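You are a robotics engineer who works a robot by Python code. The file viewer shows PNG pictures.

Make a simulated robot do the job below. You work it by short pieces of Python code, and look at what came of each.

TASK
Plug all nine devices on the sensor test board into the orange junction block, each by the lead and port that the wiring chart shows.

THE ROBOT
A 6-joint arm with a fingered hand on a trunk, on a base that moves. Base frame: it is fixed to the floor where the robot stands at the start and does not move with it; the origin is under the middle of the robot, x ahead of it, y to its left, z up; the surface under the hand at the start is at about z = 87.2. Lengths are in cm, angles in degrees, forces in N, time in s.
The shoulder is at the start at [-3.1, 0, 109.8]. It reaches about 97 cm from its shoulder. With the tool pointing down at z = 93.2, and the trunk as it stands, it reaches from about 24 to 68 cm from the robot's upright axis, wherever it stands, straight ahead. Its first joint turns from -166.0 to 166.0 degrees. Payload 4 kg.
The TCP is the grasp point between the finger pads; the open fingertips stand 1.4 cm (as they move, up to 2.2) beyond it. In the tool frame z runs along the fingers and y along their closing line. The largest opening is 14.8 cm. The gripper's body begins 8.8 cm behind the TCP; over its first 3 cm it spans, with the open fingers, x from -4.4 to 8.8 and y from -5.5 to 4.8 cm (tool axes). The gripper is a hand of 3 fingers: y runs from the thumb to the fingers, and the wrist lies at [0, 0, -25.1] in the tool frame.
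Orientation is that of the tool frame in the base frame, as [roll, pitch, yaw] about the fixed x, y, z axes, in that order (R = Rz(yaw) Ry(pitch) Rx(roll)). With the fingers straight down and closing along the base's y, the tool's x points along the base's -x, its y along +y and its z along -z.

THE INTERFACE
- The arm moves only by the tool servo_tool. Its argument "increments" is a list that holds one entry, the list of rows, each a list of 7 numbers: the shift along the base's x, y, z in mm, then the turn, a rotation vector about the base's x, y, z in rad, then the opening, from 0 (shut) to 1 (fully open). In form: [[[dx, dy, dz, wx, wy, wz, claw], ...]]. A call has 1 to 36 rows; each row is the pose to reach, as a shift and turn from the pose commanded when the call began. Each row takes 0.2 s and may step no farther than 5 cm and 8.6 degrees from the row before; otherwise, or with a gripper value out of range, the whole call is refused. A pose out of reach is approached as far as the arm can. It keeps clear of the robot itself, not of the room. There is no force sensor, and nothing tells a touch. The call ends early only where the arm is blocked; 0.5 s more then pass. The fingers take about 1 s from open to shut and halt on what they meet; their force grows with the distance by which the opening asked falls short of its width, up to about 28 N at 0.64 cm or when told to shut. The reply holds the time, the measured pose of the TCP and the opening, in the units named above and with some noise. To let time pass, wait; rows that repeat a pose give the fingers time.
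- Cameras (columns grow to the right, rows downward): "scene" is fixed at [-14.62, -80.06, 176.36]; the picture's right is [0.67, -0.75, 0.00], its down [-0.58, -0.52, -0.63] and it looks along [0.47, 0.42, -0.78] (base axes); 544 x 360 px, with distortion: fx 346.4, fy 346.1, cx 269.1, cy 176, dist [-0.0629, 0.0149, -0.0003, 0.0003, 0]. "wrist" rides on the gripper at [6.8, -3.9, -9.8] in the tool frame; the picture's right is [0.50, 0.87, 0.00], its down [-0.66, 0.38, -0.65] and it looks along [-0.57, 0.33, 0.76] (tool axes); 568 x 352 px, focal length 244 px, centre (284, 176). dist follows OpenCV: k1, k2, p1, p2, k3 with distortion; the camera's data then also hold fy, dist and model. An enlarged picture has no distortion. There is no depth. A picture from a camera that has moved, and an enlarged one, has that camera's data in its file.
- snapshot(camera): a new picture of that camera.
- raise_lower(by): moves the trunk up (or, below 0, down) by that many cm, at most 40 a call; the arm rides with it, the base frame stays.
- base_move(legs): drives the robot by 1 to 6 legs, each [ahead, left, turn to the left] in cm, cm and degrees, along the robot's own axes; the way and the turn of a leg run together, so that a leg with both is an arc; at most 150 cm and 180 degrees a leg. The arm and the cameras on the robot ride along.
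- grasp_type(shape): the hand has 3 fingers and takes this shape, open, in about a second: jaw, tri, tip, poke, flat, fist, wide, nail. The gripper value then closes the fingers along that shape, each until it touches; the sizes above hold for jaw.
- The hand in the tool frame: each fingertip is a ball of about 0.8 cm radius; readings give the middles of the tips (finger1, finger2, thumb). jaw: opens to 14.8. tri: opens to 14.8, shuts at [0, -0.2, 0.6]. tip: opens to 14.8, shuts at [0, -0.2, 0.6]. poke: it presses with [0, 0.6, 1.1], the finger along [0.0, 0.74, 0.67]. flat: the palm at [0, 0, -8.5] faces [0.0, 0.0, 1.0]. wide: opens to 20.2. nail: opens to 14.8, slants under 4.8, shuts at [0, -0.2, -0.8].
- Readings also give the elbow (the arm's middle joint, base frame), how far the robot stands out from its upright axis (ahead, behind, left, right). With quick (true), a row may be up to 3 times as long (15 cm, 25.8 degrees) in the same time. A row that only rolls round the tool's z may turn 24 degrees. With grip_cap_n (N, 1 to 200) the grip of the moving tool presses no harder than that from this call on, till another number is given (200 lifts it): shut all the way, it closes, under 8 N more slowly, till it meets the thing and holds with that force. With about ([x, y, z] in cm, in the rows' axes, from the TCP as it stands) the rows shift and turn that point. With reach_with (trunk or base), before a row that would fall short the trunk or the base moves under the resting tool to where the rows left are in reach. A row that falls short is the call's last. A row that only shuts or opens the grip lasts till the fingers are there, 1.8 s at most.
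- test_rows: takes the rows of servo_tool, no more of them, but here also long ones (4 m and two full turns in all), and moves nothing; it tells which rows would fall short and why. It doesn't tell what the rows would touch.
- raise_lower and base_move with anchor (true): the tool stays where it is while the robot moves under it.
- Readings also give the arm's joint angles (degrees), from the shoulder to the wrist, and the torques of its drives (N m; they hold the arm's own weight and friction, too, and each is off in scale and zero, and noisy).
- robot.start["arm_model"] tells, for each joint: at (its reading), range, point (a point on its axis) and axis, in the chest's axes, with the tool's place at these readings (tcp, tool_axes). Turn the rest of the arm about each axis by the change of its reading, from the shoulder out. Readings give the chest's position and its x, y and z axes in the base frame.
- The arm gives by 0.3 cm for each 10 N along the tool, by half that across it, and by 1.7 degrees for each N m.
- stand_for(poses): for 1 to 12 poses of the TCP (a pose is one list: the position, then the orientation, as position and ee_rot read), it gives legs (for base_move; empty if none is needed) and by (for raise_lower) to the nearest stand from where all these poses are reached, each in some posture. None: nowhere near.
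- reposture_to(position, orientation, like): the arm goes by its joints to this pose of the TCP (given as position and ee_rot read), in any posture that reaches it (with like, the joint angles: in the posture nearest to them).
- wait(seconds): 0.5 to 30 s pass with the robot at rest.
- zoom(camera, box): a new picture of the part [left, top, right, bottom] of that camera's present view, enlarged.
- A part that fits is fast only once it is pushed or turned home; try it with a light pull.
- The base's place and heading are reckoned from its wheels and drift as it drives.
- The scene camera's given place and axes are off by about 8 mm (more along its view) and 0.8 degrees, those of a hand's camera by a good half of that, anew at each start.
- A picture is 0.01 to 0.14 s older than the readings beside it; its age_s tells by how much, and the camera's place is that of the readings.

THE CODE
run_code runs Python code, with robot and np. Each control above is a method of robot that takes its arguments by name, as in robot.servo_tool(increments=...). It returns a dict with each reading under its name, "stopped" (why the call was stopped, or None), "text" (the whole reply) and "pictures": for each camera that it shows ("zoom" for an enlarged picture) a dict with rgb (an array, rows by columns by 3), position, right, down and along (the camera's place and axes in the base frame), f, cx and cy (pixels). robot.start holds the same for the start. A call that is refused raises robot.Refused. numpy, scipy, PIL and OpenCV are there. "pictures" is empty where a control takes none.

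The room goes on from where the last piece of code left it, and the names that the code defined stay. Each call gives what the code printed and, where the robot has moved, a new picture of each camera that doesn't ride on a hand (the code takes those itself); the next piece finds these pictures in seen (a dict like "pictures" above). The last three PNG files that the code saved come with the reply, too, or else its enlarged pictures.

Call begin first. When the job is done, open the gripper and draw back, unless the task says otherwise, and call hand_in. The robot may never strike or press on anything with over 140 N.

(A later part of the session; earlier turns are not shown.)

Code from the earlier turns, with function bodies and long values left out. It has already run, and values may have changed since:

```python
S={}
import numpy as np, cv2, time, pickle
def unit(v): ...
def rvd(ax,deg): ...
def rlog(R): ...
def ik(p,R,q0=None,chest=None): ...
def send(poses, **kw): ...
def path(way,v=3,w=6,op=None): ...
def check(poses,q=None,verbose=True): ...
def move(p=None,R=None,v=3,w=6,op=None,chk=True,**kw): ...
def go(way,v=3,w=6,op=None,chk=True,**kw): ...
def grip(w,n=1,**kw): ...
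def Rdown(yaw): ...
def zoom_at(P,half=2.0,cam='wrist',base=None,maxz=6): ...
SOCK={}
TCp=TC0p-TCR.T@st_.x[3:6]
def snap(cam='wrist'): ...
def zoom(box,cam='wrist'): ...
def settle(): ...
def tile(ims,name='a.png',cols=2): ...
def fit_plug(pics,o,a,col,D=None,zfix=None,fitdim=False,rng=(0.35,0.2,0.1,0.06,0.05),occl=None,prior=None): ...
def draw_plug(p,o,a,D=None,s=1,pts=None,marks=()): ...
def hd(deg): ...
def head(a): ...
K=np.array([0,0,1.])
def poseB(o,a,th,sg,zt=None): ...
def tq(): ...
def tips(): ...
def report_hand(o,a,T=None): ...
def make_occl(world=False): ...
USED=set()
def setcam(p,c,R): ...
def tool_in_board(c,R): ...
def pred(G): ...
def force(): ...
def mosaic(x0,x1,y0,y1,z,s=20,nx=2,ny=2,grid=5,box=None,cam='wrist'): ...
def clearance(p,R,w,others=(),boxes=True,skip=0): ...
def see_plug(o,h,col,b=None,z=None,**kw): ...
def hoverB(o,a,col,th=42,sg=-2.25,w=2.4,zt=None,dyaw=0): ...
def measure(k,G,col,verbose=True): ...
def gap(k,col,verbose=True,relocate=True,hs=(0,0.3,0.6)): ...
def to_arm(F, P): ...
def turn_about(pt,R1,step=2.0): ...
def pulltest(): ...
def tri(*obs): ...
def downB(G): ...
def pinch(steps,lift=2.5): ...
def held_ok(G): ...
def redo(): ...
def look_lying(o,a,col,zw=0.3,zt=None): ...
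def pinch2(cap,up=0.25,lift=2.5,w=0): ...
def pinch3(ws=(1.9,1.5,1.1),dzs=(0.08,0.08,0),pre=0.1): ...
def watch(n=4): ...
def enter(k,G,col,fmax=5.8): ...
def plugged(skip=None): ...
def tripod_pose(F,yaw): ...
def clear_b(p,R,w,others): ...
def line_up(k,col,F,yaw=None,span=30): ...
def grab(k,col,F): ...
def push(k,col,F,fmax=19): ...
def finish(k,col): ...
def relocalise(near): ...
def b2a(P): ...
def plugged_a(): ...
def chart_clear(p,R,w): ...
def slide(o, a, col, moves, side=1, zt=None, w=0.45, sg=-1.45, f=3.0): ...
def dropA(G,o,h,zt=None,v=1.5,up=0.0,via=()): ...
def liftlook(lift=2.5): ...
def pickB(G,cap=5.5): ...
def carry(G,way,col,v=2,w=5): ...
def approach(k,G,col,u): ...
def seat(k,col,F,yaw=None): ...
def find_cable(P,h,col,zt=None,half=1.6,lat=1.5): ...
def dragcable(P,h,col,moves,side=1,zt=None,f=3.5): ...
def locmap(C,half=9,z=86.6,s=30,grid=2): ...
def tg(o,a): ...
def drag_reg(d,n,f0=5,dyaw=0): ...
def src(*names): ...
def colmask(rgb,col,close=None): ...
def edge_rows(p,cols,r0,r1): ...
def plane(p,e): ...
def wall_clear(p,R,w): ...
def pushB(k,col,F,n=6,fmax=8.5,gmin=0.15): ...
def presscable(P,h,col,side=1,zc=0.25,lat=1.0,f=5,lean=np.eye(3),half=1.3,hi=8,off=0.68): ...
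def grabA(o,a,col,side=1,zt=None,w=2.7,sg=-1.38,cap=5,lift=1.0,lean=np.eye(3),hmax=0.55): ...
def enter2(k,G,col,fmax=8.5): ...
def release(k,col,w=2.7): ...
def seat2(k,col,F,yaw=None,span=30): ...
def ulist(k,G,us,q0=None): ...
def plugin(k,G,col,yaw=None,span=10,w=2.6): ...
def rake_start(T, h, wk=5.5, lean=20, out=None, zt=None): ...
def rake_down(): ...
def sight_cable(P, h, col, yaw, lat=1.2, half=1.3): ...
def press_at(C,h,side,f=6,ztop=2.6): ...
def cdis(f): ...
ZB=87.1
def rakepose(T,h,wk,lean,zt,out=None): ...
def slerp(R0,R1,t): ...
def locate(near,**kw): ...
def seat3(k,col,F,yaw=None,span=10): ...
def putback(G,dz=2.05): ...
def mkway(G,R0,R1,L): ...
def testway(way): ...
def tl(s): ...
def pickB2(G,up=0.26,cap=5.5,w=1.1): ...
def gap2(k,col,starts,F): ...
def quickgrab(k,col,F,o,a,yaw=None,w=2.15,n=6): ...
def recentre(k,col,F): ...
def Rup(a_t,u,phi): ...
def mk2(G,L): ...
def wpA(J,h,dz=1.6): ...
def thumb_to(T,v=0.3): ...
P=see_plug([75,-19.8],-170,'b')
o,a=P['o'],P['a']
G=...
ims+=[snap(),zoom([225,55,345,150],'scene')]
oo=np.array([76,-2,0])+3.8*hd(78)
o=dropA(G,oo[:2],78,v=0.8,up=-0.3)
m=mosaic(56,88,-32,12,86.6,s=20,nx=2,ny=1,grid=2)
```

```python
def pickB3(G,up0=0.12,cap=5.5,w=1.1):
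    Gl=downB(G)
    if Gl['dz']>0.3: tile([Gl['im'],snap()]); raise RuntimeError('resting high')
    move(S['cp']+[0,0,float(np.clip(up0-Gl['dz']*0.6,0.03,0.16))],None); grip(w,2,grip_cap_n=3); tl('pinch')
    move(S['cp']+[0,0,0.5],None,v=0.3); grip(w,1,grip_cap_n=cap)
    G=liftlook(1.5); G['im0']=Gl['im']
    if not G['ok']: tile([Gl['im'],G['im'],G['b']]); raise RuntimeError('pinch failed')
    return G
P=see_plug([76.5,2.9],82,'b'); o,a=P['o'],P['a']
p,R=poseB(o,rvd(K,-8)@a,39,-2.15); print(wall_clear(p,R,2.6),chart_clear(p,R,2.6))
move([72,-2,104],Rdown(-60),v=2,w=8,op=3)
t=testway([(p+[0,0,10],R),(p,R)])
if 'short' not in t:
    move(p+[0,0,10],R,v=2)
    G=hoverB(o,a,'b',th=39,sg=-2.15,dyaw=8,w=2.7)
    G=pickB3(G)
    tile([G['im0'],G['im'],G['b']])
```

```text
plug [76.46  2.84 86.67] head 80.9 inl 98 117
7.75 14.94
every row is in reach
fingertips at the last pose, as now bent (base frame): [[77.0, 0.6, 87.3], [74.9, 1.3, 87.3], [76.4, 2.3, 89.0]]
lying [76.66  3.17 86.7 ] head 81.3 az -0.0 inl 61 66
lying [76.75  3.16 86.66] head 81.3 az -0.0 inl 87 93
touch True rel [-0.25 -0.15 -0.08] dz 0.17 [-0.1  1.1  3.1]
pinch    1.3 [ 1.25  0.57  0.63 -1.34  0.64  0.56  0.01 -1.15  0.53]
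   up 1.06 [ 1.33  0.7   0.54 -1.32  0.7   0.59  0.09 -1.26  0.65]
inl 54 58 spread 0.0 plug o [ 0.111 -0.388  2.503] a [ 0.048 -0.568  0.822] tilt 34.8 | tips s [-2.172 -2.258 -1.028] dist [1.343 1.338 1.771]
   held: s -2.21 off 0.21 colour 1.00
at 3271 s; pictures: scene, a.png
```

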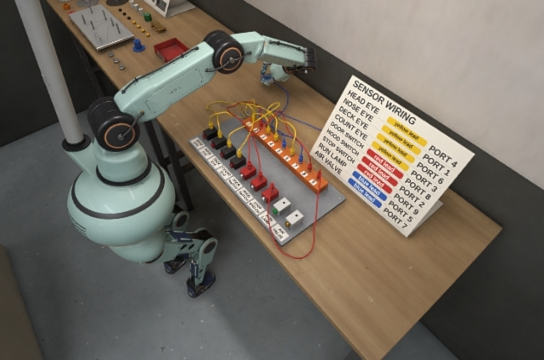

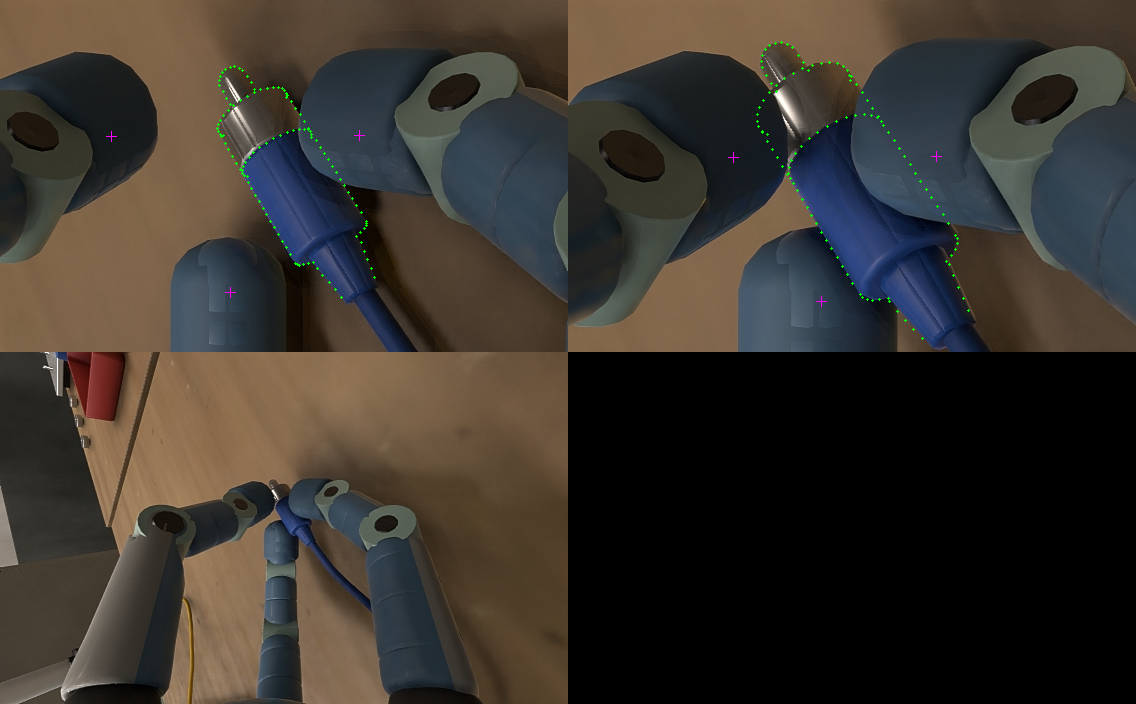

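```python
u=-150; D=b2a(SOCK['D9'])
way=mk2(G,[((73,-4,96),95,38),((70,-19,99),135,55),((61,-27,106),178,56),((50,-35,106),203,62),((40,-44,102),u,82),(D+[-1.6,-1.1,7],u,90)])
cl=[(chart_clear(p_,R_,1.1),wall_clear(p_,R_,1.1)) for p_,R_ in way]; print(cl)
wo,ju,q=check(path(way,2,5),verbose=False); print(wo,ju,np.round(q))
ims=[]
if wo<0.5 and ju<25 and np.min(cl)>2.5:
    for wp in way[:4]:
        G=carry(G,[wp],'b',v=2.2,w=6); ims.append(zoom([215,55,365,205],'scene'))
    tile(ims+[G['b']])
```

```text
[(21.89, 8.52), (13.76, 11.65), (6.33, 20.61), (9.42, 31.12), (17.03, 41.11), (25.57, 51.58)]
1.1008688469912769e-08 7.270073447845874 [  85.   40.    0.   83.   42.   77. -135.]
  tilt 38 58 62   held: s -2.21 off 0.23 colour 1.00
  tilt 39 48 52   held: s -2.15 off 0.28 colour 1.00
  tilt 39 55 58   held: s -2.11 off 0.24 colour 1.00
  tilt 39 47 49   held: s -2.17 off 0.40 colour 1.00
at 3281 s; pictures: scene, a.png
```

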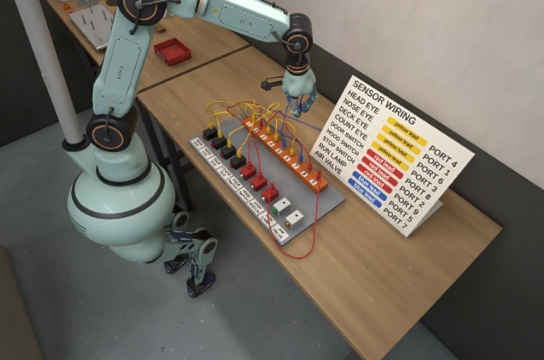

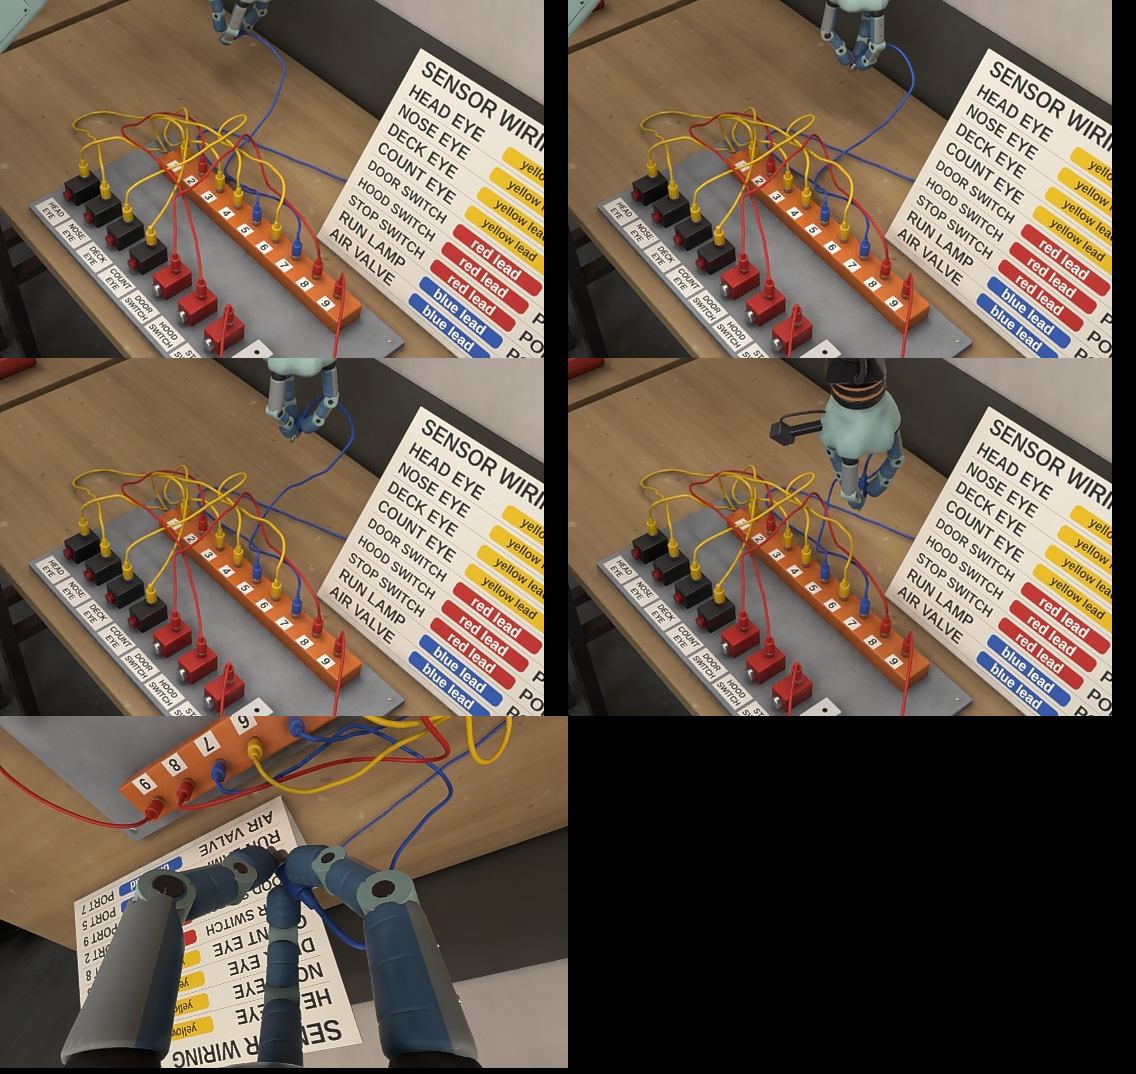

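```python
G=carry(G,way[4:],'b',v=1.5,w=5)
G=approach('D9',G,'b',u)
tile([G['im'],G['b']])
```

```text
tilt 41 21 24   held: s -2.34 off 0.37 colour 0.00
Traceback (most recent call last):
  File "code381", line 1, in <module>
    G=carry(G,way[4:],'b',v=1.5,w=5)
RuntimeError: plug not held
at 3287 s; pictures: scene, a.png
```

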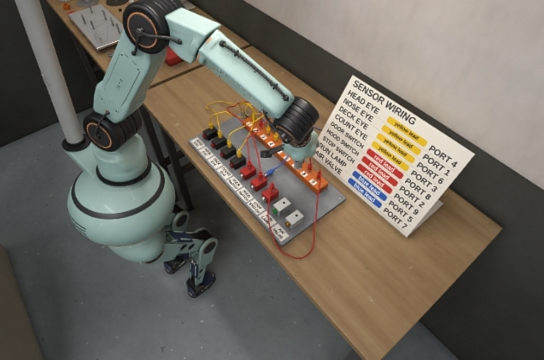

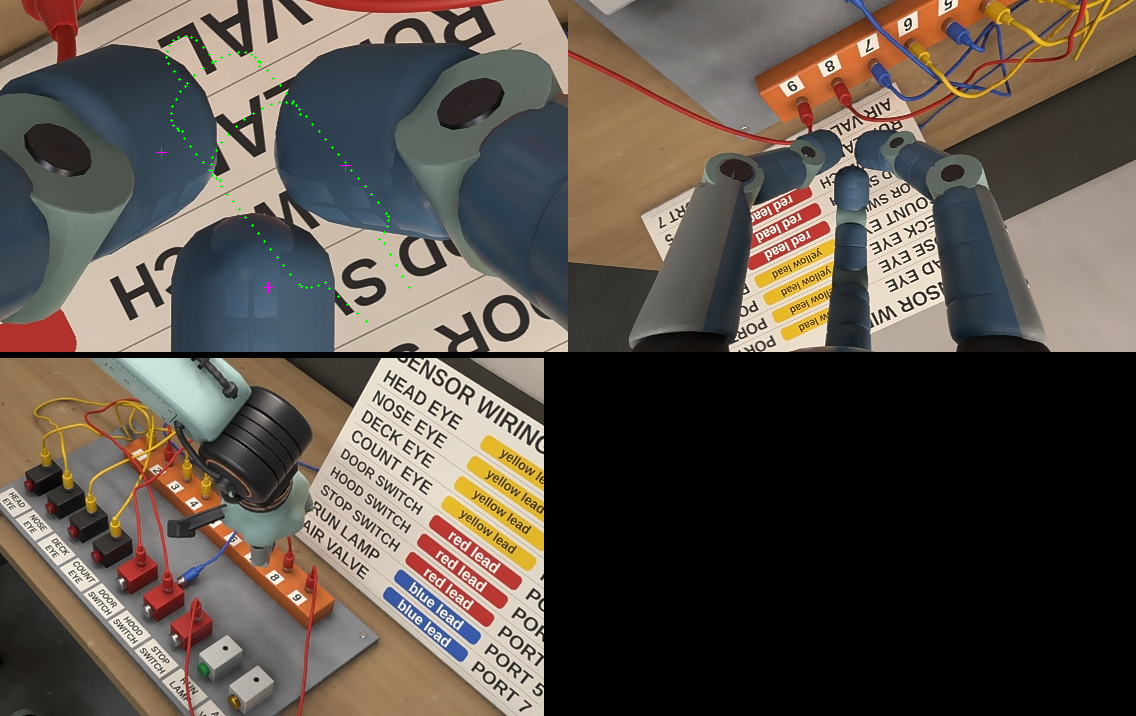

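```python
move([38,-38,112],Rdown(60),v=2,op=14.8); settle()
b1=snap(); m1=mosaic(28,62,-52,-16,87.8,s=20,nx=2,ny=2,grid=2)
m1.save('b.png'); tile([b1,zoom([235,110,335,210],'scene')])
```

```text
at 3291 s; pictures: scene, b.png, a.png
```

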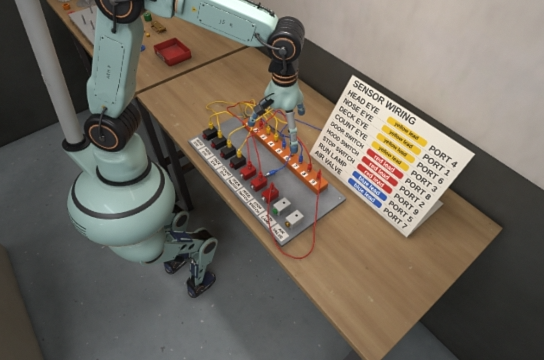

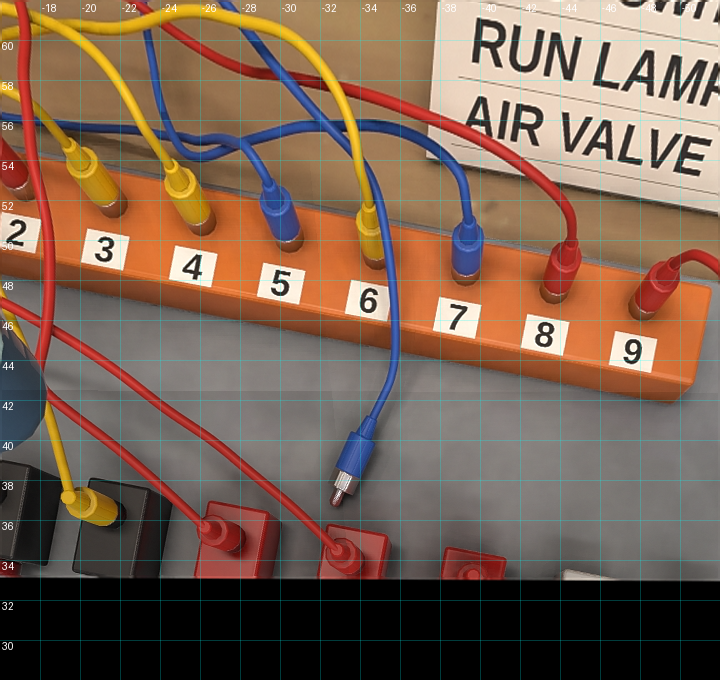

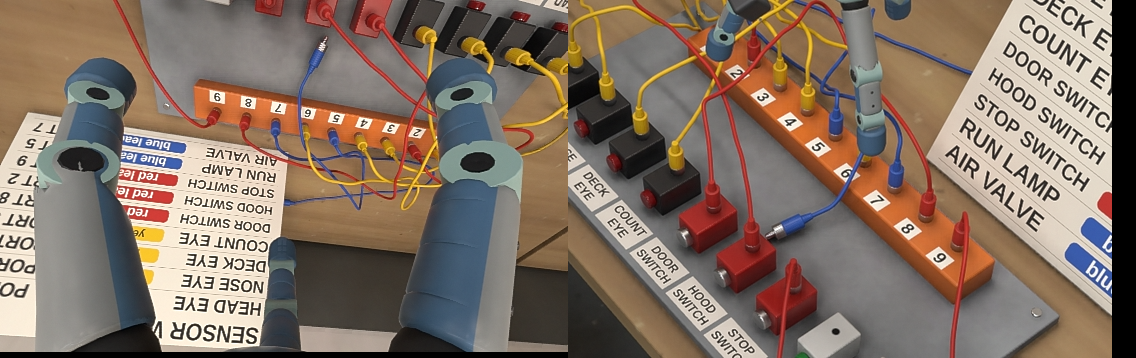

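```python
src('fit_plug')
Z=[]
for p_,R_ in[((41,-36,103),Rdown(40)),((40,-37,103),Rdown(-50))]:
    move(p_,R_,v=2,w=8,op=10); settle(); c,Rc=locate('P7'); Z.append(setcam(zoom_at(np.array([39,-33.7,88.2]),3.5,base=S['locb']),c,Rc))
res=[]
for pt in(5,15,25,35):
    for hh in(150,162):
        a_=np.cos(np.radians(pt))*hd(hh)-np.sin(np.radians(pt))*K
        res.append(fit_plug(Z,np.array([37.6,-33.1,87.8]),a_,'b',rng=(0.6,0.3,0.15,0.08,0.05)))
res.sort(key=lambda r:-r['nin'])
for r_ in res[:4]: print(r_['nin'],r_['nall'],np.round(r_['o'],2),round(head(r_['a']),1),round(float(np.degrees(np.arcsin(-r_['a'][2]))),1))
tile([draw_plug(z,res[0]['o'],res[0]['a']) for z in Z])
```

```text
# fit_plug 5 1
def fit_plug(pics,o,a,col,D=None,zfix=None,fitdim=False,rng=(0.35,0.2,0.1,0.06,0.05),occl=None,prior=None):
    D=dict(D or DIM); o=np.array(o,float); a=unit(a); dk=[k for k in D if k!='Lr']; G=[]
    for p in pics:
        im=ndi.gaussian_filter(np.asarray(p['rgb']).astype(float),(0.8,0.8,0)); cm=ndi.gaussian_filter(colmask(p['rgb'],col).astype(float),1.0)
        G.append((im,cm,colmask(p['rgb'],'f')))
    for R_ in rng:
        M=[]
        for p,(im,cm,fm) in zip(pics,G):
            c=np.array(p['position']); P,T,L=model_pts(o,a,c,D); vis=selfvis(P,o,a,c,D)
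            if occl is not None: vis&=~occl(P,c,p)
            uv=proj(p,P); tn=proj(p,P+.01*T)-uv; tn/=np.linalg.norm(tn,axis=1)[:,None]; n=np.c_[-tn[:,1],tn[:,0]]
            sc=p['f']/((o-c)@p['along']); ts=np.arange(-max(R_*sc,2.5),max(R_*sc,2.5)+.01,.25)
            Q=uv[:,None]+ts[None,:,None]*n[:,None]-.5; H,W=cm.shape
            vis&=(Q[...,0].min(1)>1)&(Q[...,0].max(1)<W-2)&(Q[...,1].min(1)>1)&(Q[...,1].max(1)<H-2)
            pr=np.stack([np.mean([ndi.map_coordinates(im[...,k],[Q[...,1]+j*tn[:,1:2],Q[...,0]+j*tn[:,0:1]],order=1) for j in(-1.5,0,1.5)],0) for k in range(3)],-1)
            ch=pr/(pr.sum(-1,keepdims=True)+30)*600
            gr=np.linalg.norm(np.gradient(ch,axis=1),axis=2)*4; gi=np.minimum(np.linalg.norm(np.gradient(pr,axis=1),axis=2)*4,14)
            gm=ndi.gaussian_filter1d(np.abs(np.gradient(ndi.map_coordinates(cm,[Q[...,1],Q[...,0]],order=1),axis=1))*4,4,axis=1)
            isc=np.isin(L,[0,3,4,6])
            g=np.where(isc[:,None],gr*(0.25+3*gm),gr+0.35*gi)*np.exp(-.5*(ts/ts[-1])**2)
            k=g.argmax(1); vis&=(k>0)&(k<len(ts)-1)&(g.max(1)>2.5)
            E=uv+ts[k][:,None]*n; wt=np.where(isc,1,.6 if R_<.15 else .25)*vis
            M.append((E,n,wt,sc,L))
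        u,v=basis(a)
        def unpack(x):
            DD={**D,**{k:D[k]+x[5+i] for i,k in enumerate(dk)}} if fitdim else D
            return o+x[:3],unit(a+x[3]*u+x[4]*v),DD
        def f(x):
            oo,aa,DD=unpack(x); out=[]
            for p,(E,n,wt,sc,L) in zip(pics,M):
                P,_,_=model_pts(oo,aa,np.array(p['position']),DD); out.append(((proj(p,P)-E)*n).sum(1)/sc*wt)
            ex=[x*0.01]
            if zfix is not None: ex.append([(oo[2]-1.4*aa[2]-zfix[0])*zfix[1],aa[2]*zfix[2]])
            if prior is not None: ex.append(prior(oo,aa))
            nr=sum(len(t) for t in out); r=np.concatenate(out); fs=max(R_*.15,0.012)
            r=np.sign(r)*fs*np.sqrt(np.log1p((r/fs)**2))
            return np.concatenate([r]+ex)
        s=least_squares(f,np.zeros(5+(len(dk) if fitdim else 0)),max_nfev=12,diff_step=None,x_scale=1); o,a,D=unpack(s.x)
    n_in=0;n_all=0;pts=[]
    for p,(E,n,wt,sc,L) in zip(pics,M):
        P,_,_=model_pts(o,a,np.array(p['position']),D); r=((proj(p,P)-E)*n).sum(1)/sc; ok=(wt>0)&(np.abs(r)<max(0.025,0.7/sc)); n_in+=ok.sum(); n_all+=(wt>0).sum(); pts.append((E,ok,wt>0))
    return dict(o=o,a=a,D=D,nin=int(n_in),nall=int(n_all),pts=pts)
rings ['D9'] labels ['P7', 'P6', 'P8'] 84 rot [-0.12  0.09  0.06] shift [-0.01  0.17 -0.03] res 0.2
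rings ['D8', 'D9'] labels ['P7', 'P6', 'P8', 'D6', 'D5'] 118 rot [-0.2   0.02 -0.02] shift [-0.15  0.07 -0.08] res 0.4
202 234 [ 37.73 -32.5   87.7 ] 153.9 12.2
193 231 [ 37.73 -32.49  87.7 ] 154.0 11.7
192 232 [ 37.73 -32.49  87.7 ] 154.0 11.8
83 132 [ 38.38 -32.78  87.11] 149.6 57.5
at 3296 s; pictures: scene, a.png
```

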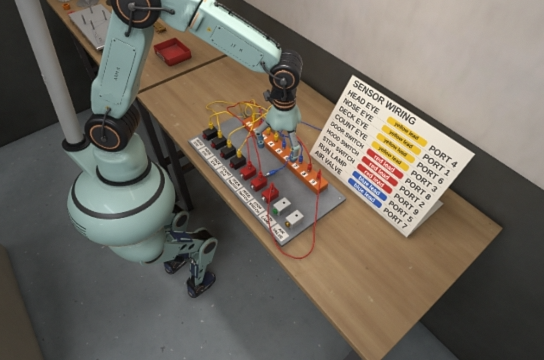

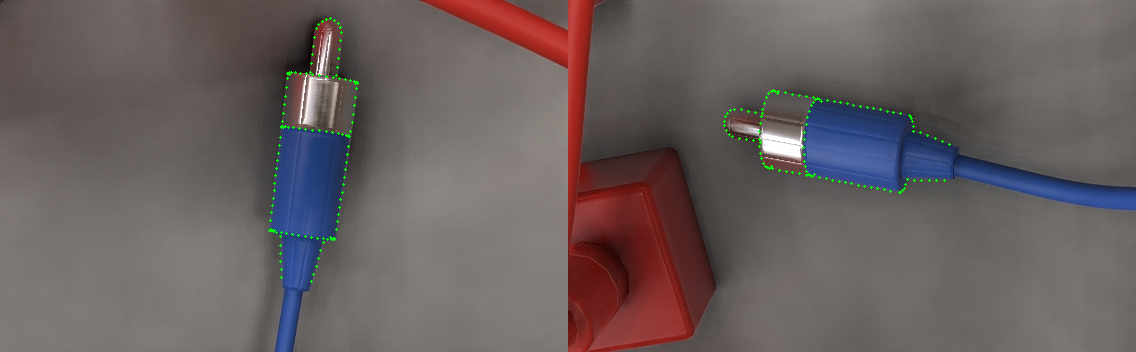

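```python
ob,ab=res[0]['o'],res[0]['a']
def poseB3(o,a,th,sg,off=0.15,dyaw=0):
    pit=np.degrees(np.arcsin(-a[2])); h=head(a)+dyaw
    at=np.array([0,-np.sin(np.radians(th)),np.cos(np.radians(th))]); R=Rup(at,h,pit)
    up=unit(K-(K@a)*a); m=o+sg*a+off*up
    return m-R@np.array([0,0.855,0.6]),R
for th in(36,39,42,45):
    for dy in(-8,0,8):
        p,R=poseB3(ob,ab,th,-2.15,dyaw=dy); pa=b2a(p); c=clearance(pa,R,2.3,plugged_a()); pl={k_:c['pl%d'%i] for i,k_ in enumerate(sorted(USED))}
        print(th,dy,'blk',c['blk'],'board',c['board'],sorted([(v,k_) for k_,v in pl.items()])[:3],'chart',chart_clear(pa,R,2.3))
p,R=poseB3(ob,ab,42,-2.15,dyaw=8); print(np.round(ik(b2a(p),R,[40,40,0,80,30,90,-20])[0]))
```

```text
36 -8 blk -0.73 board 0.4 [(0.0, 'P6'), (0.1, 'P7'), (1.68, 'P8')] chart 1.62
36 0 blk -0.7 board 0.4 [(0.24, 'P7'), (0.29, 'P6'), (1.54, 'P5')] chart 0.87
36 8 blk -0.36 board 0.4 [(0.24, 'P6'), (0.62, 'P7'), (1.22, 'P5')] chart 0.43
39 -8 blk -0.51 board 0.4 [(0.34, 'P6'), (0.63, 'P7'), (1.94, 'P5')] chart 2.78
39 0 blk -0.46 board 0.4 [(0.75, 'P7'), (0.77, 'P6'), (1.65, 'P5')] chart 2.1
39 8 blk -0.14 board 0.4 [(0.68, 'P6'), (1.08, 'P7'), (1.46, 'P5')] chart 1.69
42 -8 blk -0.3 board 0.4 [(0.72, 'P6'), (1.18, 'P7'), (2.01, 'P5')] chart 3.98
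42 0 blk -0.21 board 0.4 [(1.22, 'P6'), (1.28, 'P7'), (1.81, 'P5')] chart 3.36
42 8 blk 0.1 board 0.4 [(1.14, 'P6'), (1.56, 'P7'), (1.68, 'P5')] chart 2.98
45 -8 blk -0.09 board 0.41 [(1.12, 'P6'), (1.73, 'P7'), (2.08, 'P5')] chart 5.21
45 0 blk 0.03 board 0.41 [(1.6, 'P6'), (1.81, 'P7'), (1.98, 'P5')] chart 4.64
45 8 blk 0.34 board 0.41 [(1.62, 'P6'), (1.8, 'D6'), (1.94, 'P5')] chart 4.3
[ 41.  42.   0.  87.  -9.  77. -21.]
at 3296 s; pictures: none, as the robot has not moved
```

```python
th,dy=43,10; pB,RB_=poseB3(ob,ab,th,-2.15,dyaw=dy,off=0.12); S['pk']=dict(th=th,sg=-2.15,w=2.4,zt=ZB,col='b',dyaw=dy)
print(clearance(b2a(pB),RB_,2.3,plugged_a())['blk'])
t=testway([(b2a(pB)+[-2,0,9],RB_),(b2a(pB)+[0,0,3],RB_),(b2a(pB),RB_)])
if 'short' not in t:
    move(b2a(pB)+[-2,0,9],RB_,v=1.5,op=2.4,grip_cap_n=200); move(b2a(pB)+[-0.5,0,3.5],RB_,v=1); settle()
    c,Rc=locate('D6'); tp,tR=tool_in_board(c,Rc)
    z=setcam(zoom_at(ob-1.4*ab,3.0,base=S['locb']),c,Rc)
    tile([draw_plug(z,ob,ab),snap(),zoom([235,90,365,210],'scene')])
```

```text
0.26
every row is in reach
fingertips at the last pose, as now bent (base frame): [[42.6, -29.1, 87.1], [39.9, -38.7, 87.1], [34.4, -31.9, 92.1]]
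rings ['D8', 'D9'] labels ['D6', 'D7', 'D9', 'P6', 'P7'] 67 rot [-0.18 -0.04  0.04] shift [ 0.04 -0.01 -0.01] res 0.4
at 3300 s; pictures: scene, a.png
```

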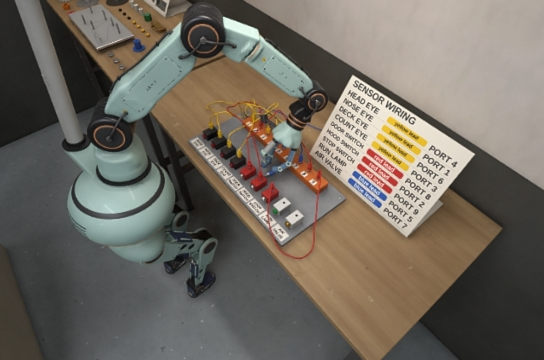

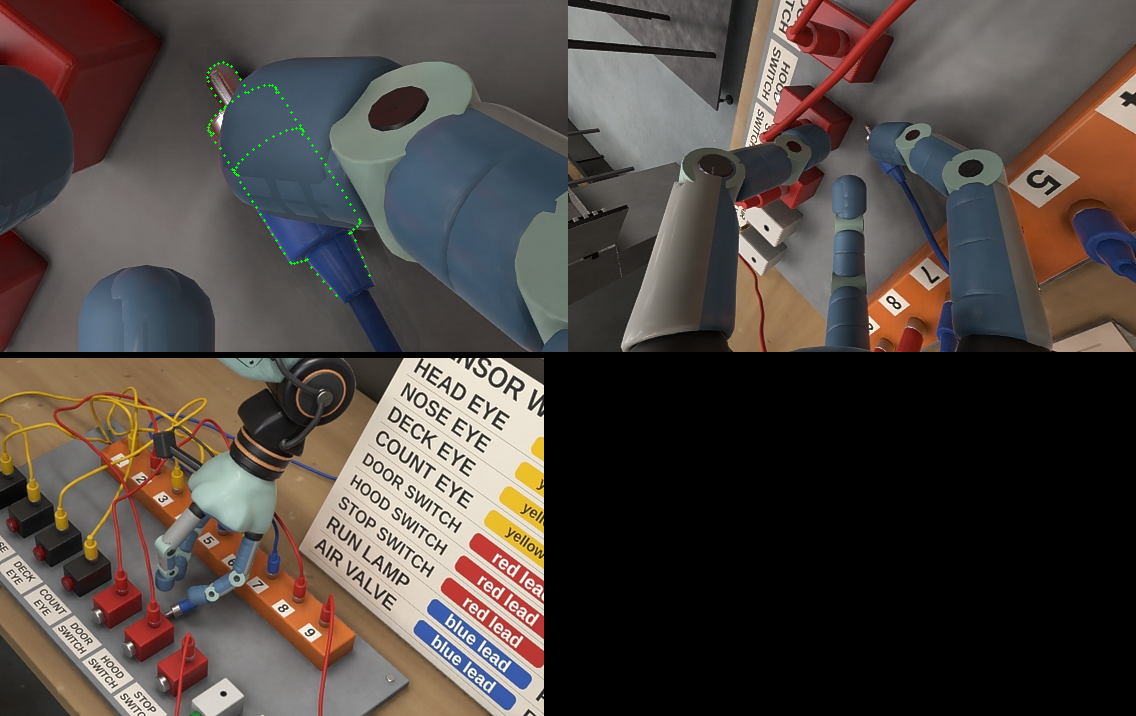

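```python
def go_board(pb,Rb,near,v=0.5):
    settle(); c,Rc=locate(near,verbose=False); tp,tR=tool_in_board(c,Rc); Q=S['R']@tR.T
    move(S['cp']+Q@(pb-tp),Q@Rb@tR.T@Q.T@S['cR'] if False else (Q@Rb@tR.T@Q.T)@S['cR'],v=v); settle()
    c,Rc=locate(near,verbose=False); tp,tR=tool_in_board(c,Rc); print('err',np.round(tp-pb,2),np.round(np.degrees(rlog(tR@Rb.T)),1)); return c,Rc,tp,tR
c,Rc,tp,tR=go_board(pB+[0,0,1.2],RB_,'D6'); S['tq0']=tq()
c,Rc,tp,tR=go_board(pB+[0,0,0.15],RB_,'D6',v=0.3); print(force())
z=setcam(zoom_at(ob-1.4*ab,2.6,base=S['locb']),c,Rc); oc0=make_occl(); oc=lambda P_,cc,p_: oc0((P_-tp)@tR,TCp,p_)
r_=fit_plug([z],ob,ab,'b',occl=oc,prior=lambda o_,a_:[(o_[2]-ob[2])*1.0],rng=(0.3,0.15,0.08,0.05))
print(r_['nin'],r_['nall'],np.round(r_['o']-ob,2),np.round(r_['a']-ab,2)); rad=report_hand(tR.T@(r_['o']-tp),tR.T@r_['a'])
print('mid',np.round((rad[0]+rad[1])/2,2))
tile([draw_plug(z,r_['o'],r_['a']),snap()])
```

```text
err [-0.06 -0.13 -0.02] [ 0. -0.  0.]
err [0.07 0.09 0.  ] [-0.1 -0.1  0.1]
[ 0.103 -0.127  0.168]
92 103 [0.01 0.03 0.01] [ 0.   -0.   -0.02]
plug o [ 0.291 -0.45   2.374] a [ 0.168 -0.656  0.736] tilt 42.6 | tips s [-1.985 -2.609 -0.452] dist [1.759 1.558 2.442]
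mid [ 0.1  -0.06 -0.07]
at 3305 s; pictures: scene, a.png
```

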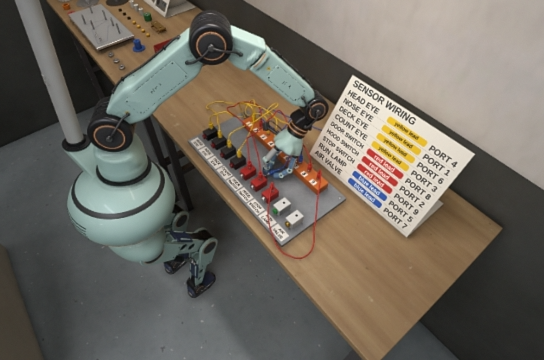

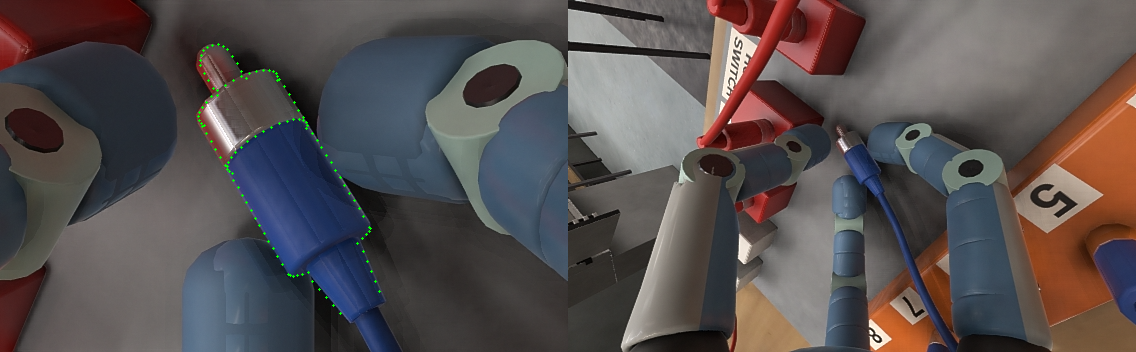

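```python
move(S['cp']+S['cR']@np.array([-0.06,0,0])+[0,0,-0.14],None); print(force())
grip(1.1,2,grip_cap_n=3); tl('pinch')
move(S['cp']+[0,0,0.5],None,v=0.3); grip(1.1,1,grip_cap_n=5.5)
G=liftlook(1.0); tile([G['im'],G['b']]); print(G['ok'])
```

```text
[0.282 0.146 0.641]
pinch    1.54 [ 1.35  0.49  0.45 -1.36  0.61  0.51  0.03 -1.3   0.47]
   up 1.49 [ 1.3   0.5   0.52 -1.19  0.41  0.47  0.02 -1.09  0.42]
inl 55 59 spread 0.0 plug o [ 0.292 -0.826  2.172] a [ 0.112 -0.664  0.74 ] tilt 42.3 | tips s [-1.989 -2.245 -1.151] dist [1.244 1.257 1.374]
   held: s -2.12 off 0.17 colour 1.00
True
at 3309 s; pictures: scene, a.png
```

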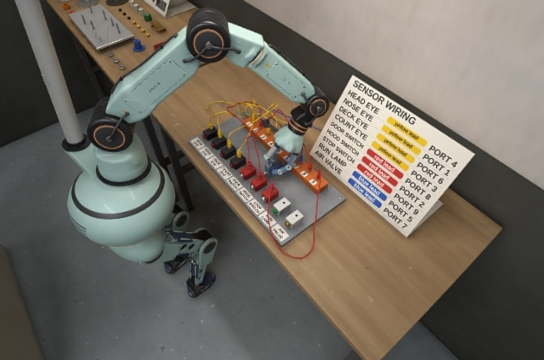

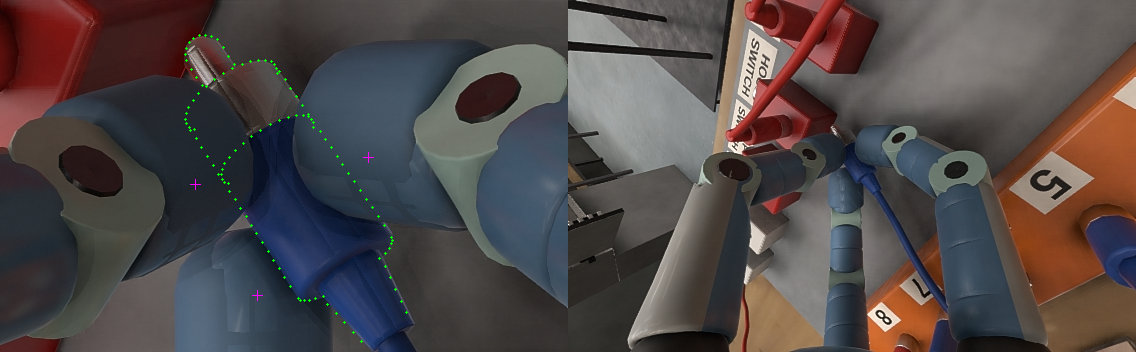

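```python
u=-155; D=b2a(SOCK['D9'])
way=mk2(G,[((39,-35,93),168,25),((37.5,-40,95),182,38),((34.5,-45,95.5),195,50),((31.5,-49,95.5),u,62)])
cl=[(chart_clear(p_,R_,1.1),min(clearance(p_,R_,1.1,plugged_a()).values())) for p_,R_ in way]; print(cl)
wo,ju,q=check(path(way,2,5),verbose=False); print(wo,ju,np.round(q))
ims=[]
if wo<0.5 and ju<25:
    for wp in way:
        G=carry(G,[wp],'b',v=1.0,w=4); print(np.round(G['a'],2)); ims.append(G['b'])
        if abs(G['a'][0])>0.25 or G['a'][2]<0.62: break
    tile(ims+[G['im'],zoom([235,90,365,210],'scene')])
```

```text
[(10.01, 3.61), (15.32, 4.65), (18.73, 5.23), (21.86, 6.21)]
1.6272299540632677e-11 10.751416434089919 [  74.   26.    0.  101.   32.   49. -119.]
  tilt 43 54 59   held: s -2.12 off 0.17 colour 1.00
[ 0.09 -0.67  0.73]
  tilt 44 55 56   held: s -2.12 off 0.20 colour 0.81
[ 0.08 -0.69  0.72]
  tilt 44 52 58   held: s -2.12 off 0.19 colour 0.94
[ 0.09 -0.69  0.71]
  tilt 45 54 57   held: s -2.13 off 0.21 colour 1.00
[ 0.09 -0.7   0.71]
at 3318 s; pictures: scene, a.png
```

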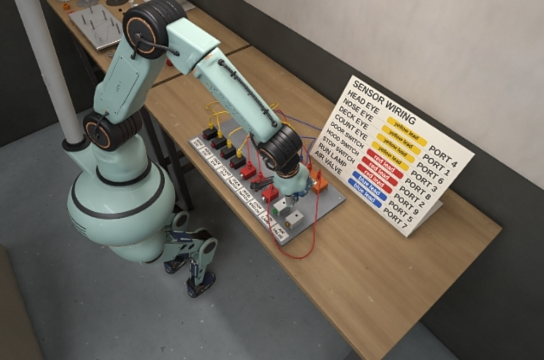

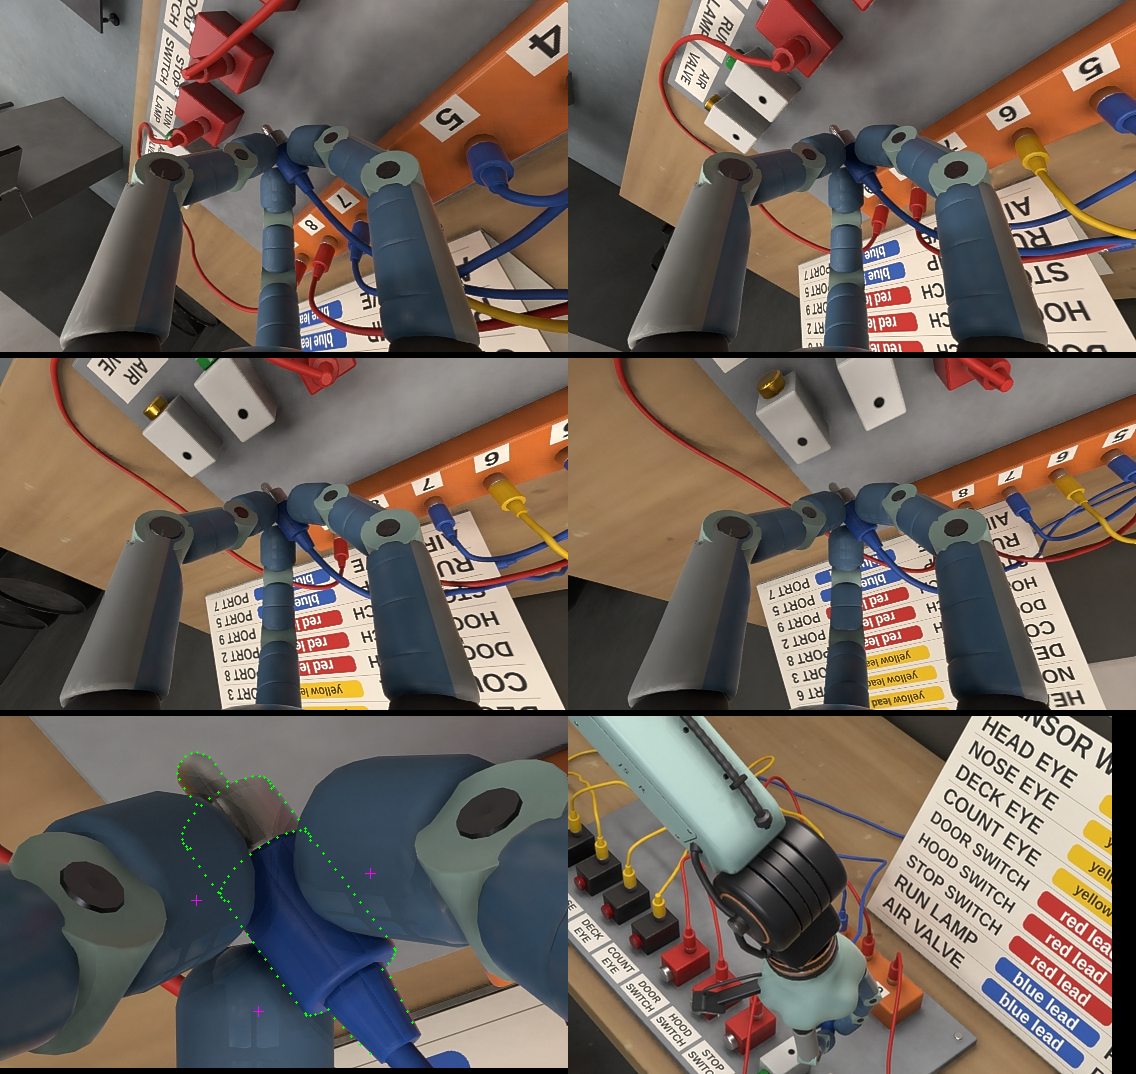

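```python
G=carry(G,mk2(G,[((27.3,-51.8,95.5),u,72)]),'b',v=1.0,w=4); print(np.round(G['a'],2))
G=carry(G,mk2(G,[(D+[-1,-0.5,4.5],u,90)]),'b',v=1.0,w=4); print(np.round(G['a'],2))
G=approach('D9',G,'b',u)
tile([G['im'],G['b'],zoom([235,90,365,220],'scene')])
```

```text
tilt 47 49 53   held: s -2.14 off 0.25 colour 1.00
[ 0.08 -0.73  0.68]
  tilt 50 52 55   held: s -2.17 off 0.32 colour 1.00
[ 0.06 -0.76  0.65]
rings ['D9', 'D8'] labels ['P9', 'P8'] 56 rot [-0.1  -0.15 -0.03] shift [-0.07  0.1   0.09] res 0.1
inl 50 55 spread 0.0 plug o [ 0.169 -1.011  2.127] a [ 0.057 -0.785  0.617] tilt 51.9 | tips s [-2.131 -2.251 -1.   ] dist [1.337 1.329 1.393]
  seat [0.121 0.361 2.957] tip [0.093 0.349 2.208] axis [-0.038 -0.016 -0.999]
rings ['D9', 'D8'] labels ['P9', 'P8'] 56 rot [-0.02  0.01 -0.04] shift [-0.05  0.27 -0.02] res 0.2
inl 53 54 spread 0.0 plug o [ 0.163 -1.056  2.106] a [ 0.041 -0.808  0.587] tilt 54.0 | tips s [-2.159 -2.227 -0.969] dist [1.324 1.315 1.388]
  seat [-0.031 -0.056  1.821] tip [-0.054 -0.081  1.072] axis [-0.03  -0.033 -0.999]
rings ['D9', 'D8'] labels ['P9', 'P8'] 53 rot [-0.11 -0.02 -0.  ] shift [-0.17  0.15 -0.02] res 0.2
inl 54 55 spread 0.0 plug o [ 0.162 -1.055  2.112] a [ 0.041 -0.809  0.587] tilt 54.1 | tips s [-2.161 -2.229 -0.97 ] dist [1.327 1.316 1.394]
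  seat [-0.007 -0.05   1.391] tip [-0.03  -0.075  0.642] axis [-0.031 -0.033 -0.999]
   held: s -2.19 off 0.44 colour 1.00
at 3335 s; pictures: scene, a.png
```

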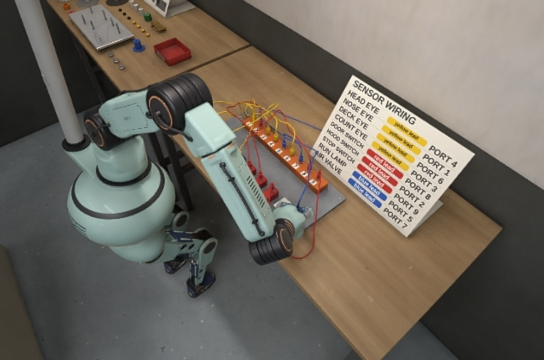

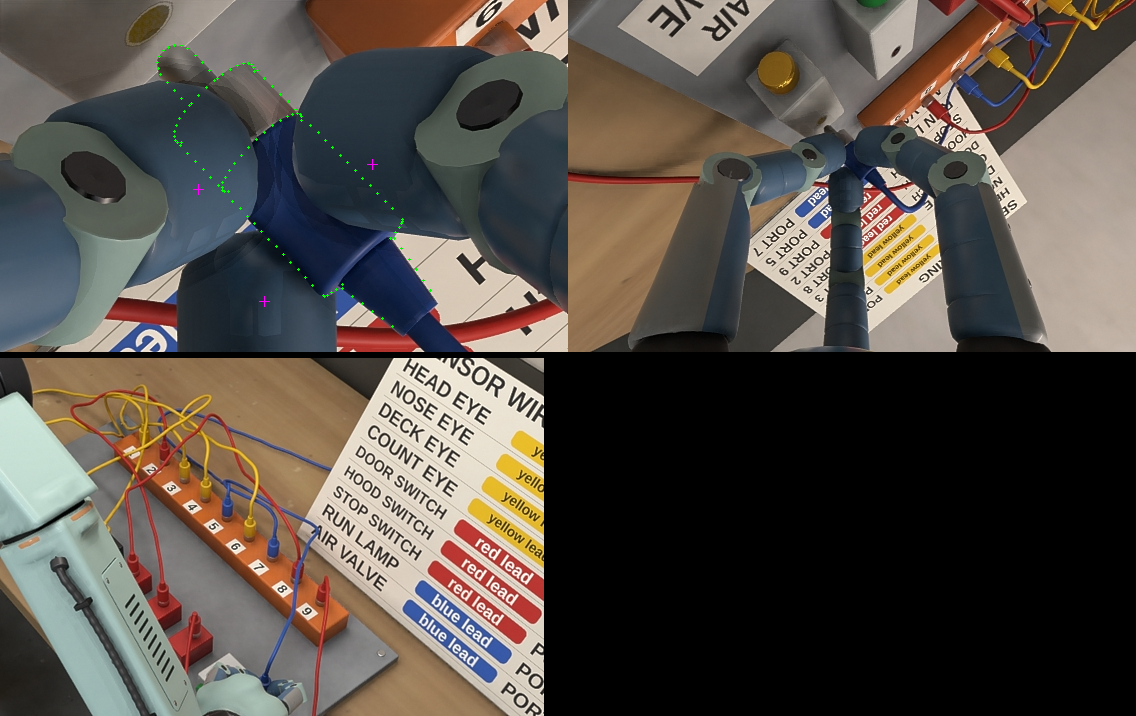

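```python
def enter3(k,G,fmax=4.6,smin=0.47):
    Q=G['tR']@G['mR'].T
    def tipe(): s,ax=pred(G); return s+0.75*ax,s
    for i in range(5):
        t,s=tipe()
        if np.linalg.norm(t[:2])<0.08 and s[2]<1.4: break
        move(S['cp']+Q.T@np.array([-0.55*t[0],-0.55*t[1],0.6*(1.22-s[2])]),None)
    t,s=tipe(); print('start',np.round(t[:2],2),round(s[2],2)); S['tq0']=tq()
    move(S['cp']+Q.T@np.array([-0.3*t[0],-0.3*t[1],-(s[2]-0.72)]),None,v=0.2)
    for i in range(7):
        t,s=tipe(); f=force(); print('  ',np.round(t[:2],2),round(s[2],2),np.round(f,1))
        if s[2]>0.85 and f[2]>3.8:
            print('blocked on the surface'); move(S['cp']+[0,0,1.0],None); return False
        if f[2]>fmax or s[2]<smin: break
        move(S['cp']+Q.T@np.array([-0.25*t[0],-0.25*t[1],-0.12]),None)
    return True
def quickgrab2(k,col,F,o,a,yaw=None,w=2.15,bias=0.2):
    Q=F['mR']@F['tR'].T; Rb0=F['tR']; y=head(Rb0[:,1]) if yaw is None else yaw; Rb1=Rdown(y)
    n=int(np.ceil(np.degrees(np.linalg.norm(rlog(Rb1@Rb0.T)))/8.2)); C=o-2.0*a; L=1.2+0.75*w; mt=np.array([0,0.4+0.25*w,0.6]); rows=[(S['cp']+[0,0,0.12],S['cR'],w/14.8)]
    for t in np.linspace(0,1,n+1)[1:]:
        Rb=slerp(Rb0,Rb1,t); th=np.arccos(np.clip(-Rb[2,2],-1,1)); mh=min(mt[1]+bias,L*np.cos(th)-1.55)
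        m=C+mh*hd(head(Rb[:,1])); m[2]=max(C[2],SOCK[k][2]+1.05+L*np.sin(th))
        rows.append((to_arm(F,m-Rb@mt),Q@Rb,w/14.8))
    rows+=[(rows[-1][0],rows[-1][1],1.7/14.8),(rows[-1][0],rows[-1][1],0.0),(rows[-1][0],rows[-1][1],0.0)]
    send(rows,grip_cap_n=16); tl('grab')
    settle(); c,Rc=locate(k,verbose=False); tp,tR=tool_in_board(c,Rc)
    e=(tp+tR@tips().mean(0)-SOCK[k]); F=gap(k,col,relocate=False,hs=(0.3,0.65)); F['ctr']=e; print('   centre',np.round(e,2)); return F
def enter_and_grab(k,G,col,yaw=None):
    if not enter3(k,G): tile([snap()]); return None
    F=gap(k,col,hs=(0.5,0.7)); im0=F['im']; good=F['nin']>=25 and F['nin']>0.75*F['nall'] and F['gap']<0.8 and F['a'][2]<-0.985
    if not good: tile([im0,snap()]); print('CHECK entry'); return F
    F=quickgrab2(k,col,F,F['o'],unit(F['a']*0.6-0.4*K),yaw=yaw); tile([im0,F['im'],snap()]); return F
G=measure('D9',G,'b')
F=enter_and_grab('D9',G,'b')
```

```text
rings ['D9', 'D8'] labels ['P9', 'P8'] 53 rot [-0.09 -0.03 -0.01] shift [-0.17  0.15 -0.02] res 0.2
inl 53 55 spread 0.0 plug o [ 0.163 -1.058  2.11 ] a [ 0.041 -0.81   0.585] tilt 54.2 | tips s [-2.16  -2.23  -0.968] dist [1.327 1.316 1.392]
  seat [-0.009 -0.048  1.394] tip [-0.034 -0.073  0.645] axis [-0.033 -0.034 -0.999]
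start [0.04 0.03] 1.36
   [-0.1   0.01] 0.82 [ 0.  -0.1  1.4]
   [-0.01 -0.04] 0.65 [ 0.2 -0.2  1.6]
   [-0.11  0.02] 0.55 [-0.6 -0.8  2.8]
   [0.03 0.07] 0.47 [ 0.2 -0.1  2.6]
rings ['D8'] labels ['D9', 'P9', 'P8'] 63 rot [ 0.1  -0.   -0.05] shift [-0.05  0.13 -0.02] res 0.3
gap D9 [0.13 0.05 0.71] axis [-0.15 -0.06 -0.99] inl 36 37 [(0.65, 15), (0.71, 36)]
grab     0.0 [ 0.64  0.31  0.57 -0.53  0.31  0.6  -0.01 -0.48  0.49]
gap D9 [-0.03  0.1   0.88] axis [ 0.03 -0.1  -0.99] inl 20 22 [(0.88, 19), (0.88, 20)]
   centre [0.76 0.61 2.74]
at 3345 s; pictures: scene, a.png
```

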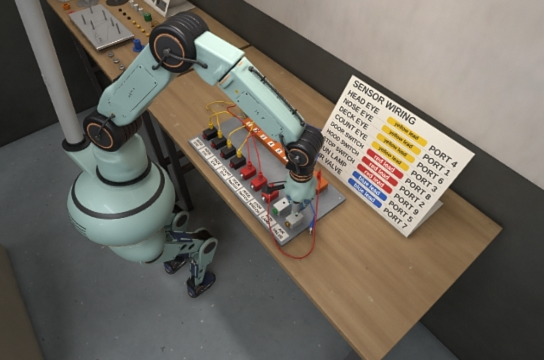

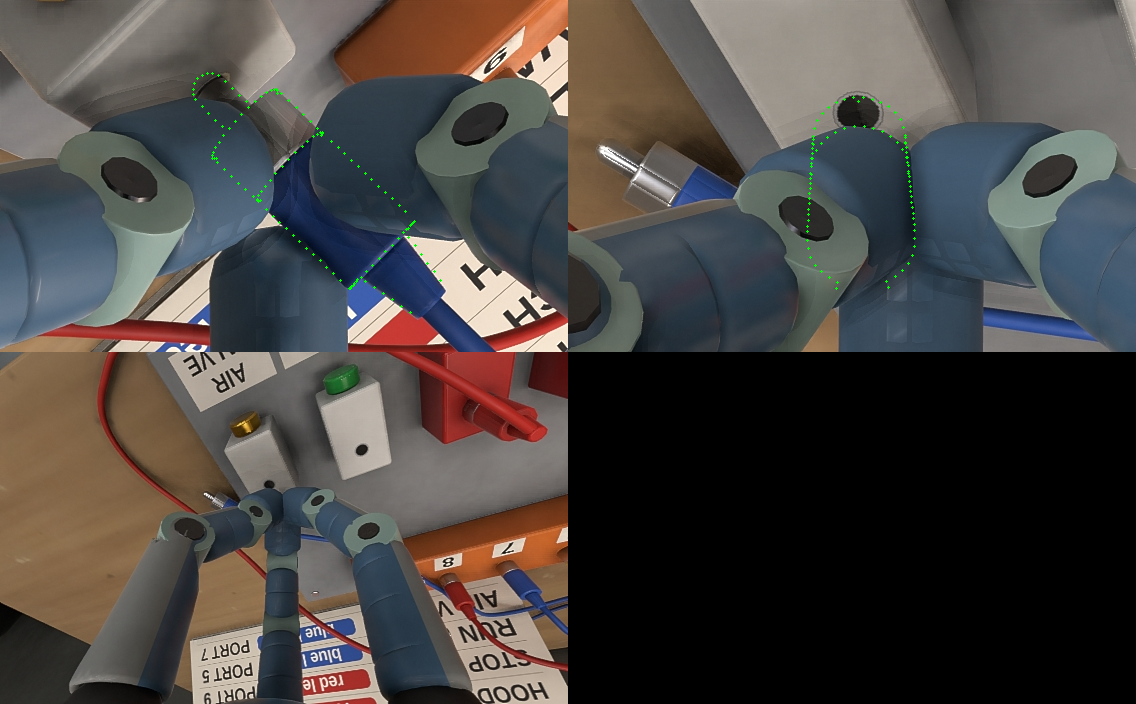

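```python
move(S['cp']+[0,0,9],None,v=1.5,op=8,grip_cap_n=200)
Z=[]; B=[]
for p_,R_ in[((36,-54,104),Rdown(50)),((33,-56,104),Rdown(-50))]:
    move(p_,R_,v=2,w=8,op=12); settle(); c,Rc=locate('D9'); B.append(S['locb']); Z.append(setcam(zoom_at(np.array([32,-55,87.3]),4.5,base=S['locb']),c,Rc))
tile(B+Z)
```

```text
rings [] labels ['P9', 'P8'] 54 rot [0.05 0.08 0.  ] shift [-0.02  0.23 -0.01] res 0.2
rings ['D9'] labels ['D9'] 23 rot [-0.09 -0.01  0.02] shift [0.06 0.16 0.02] res 0.2
at 3352 s; pictures: scene, a.png
```

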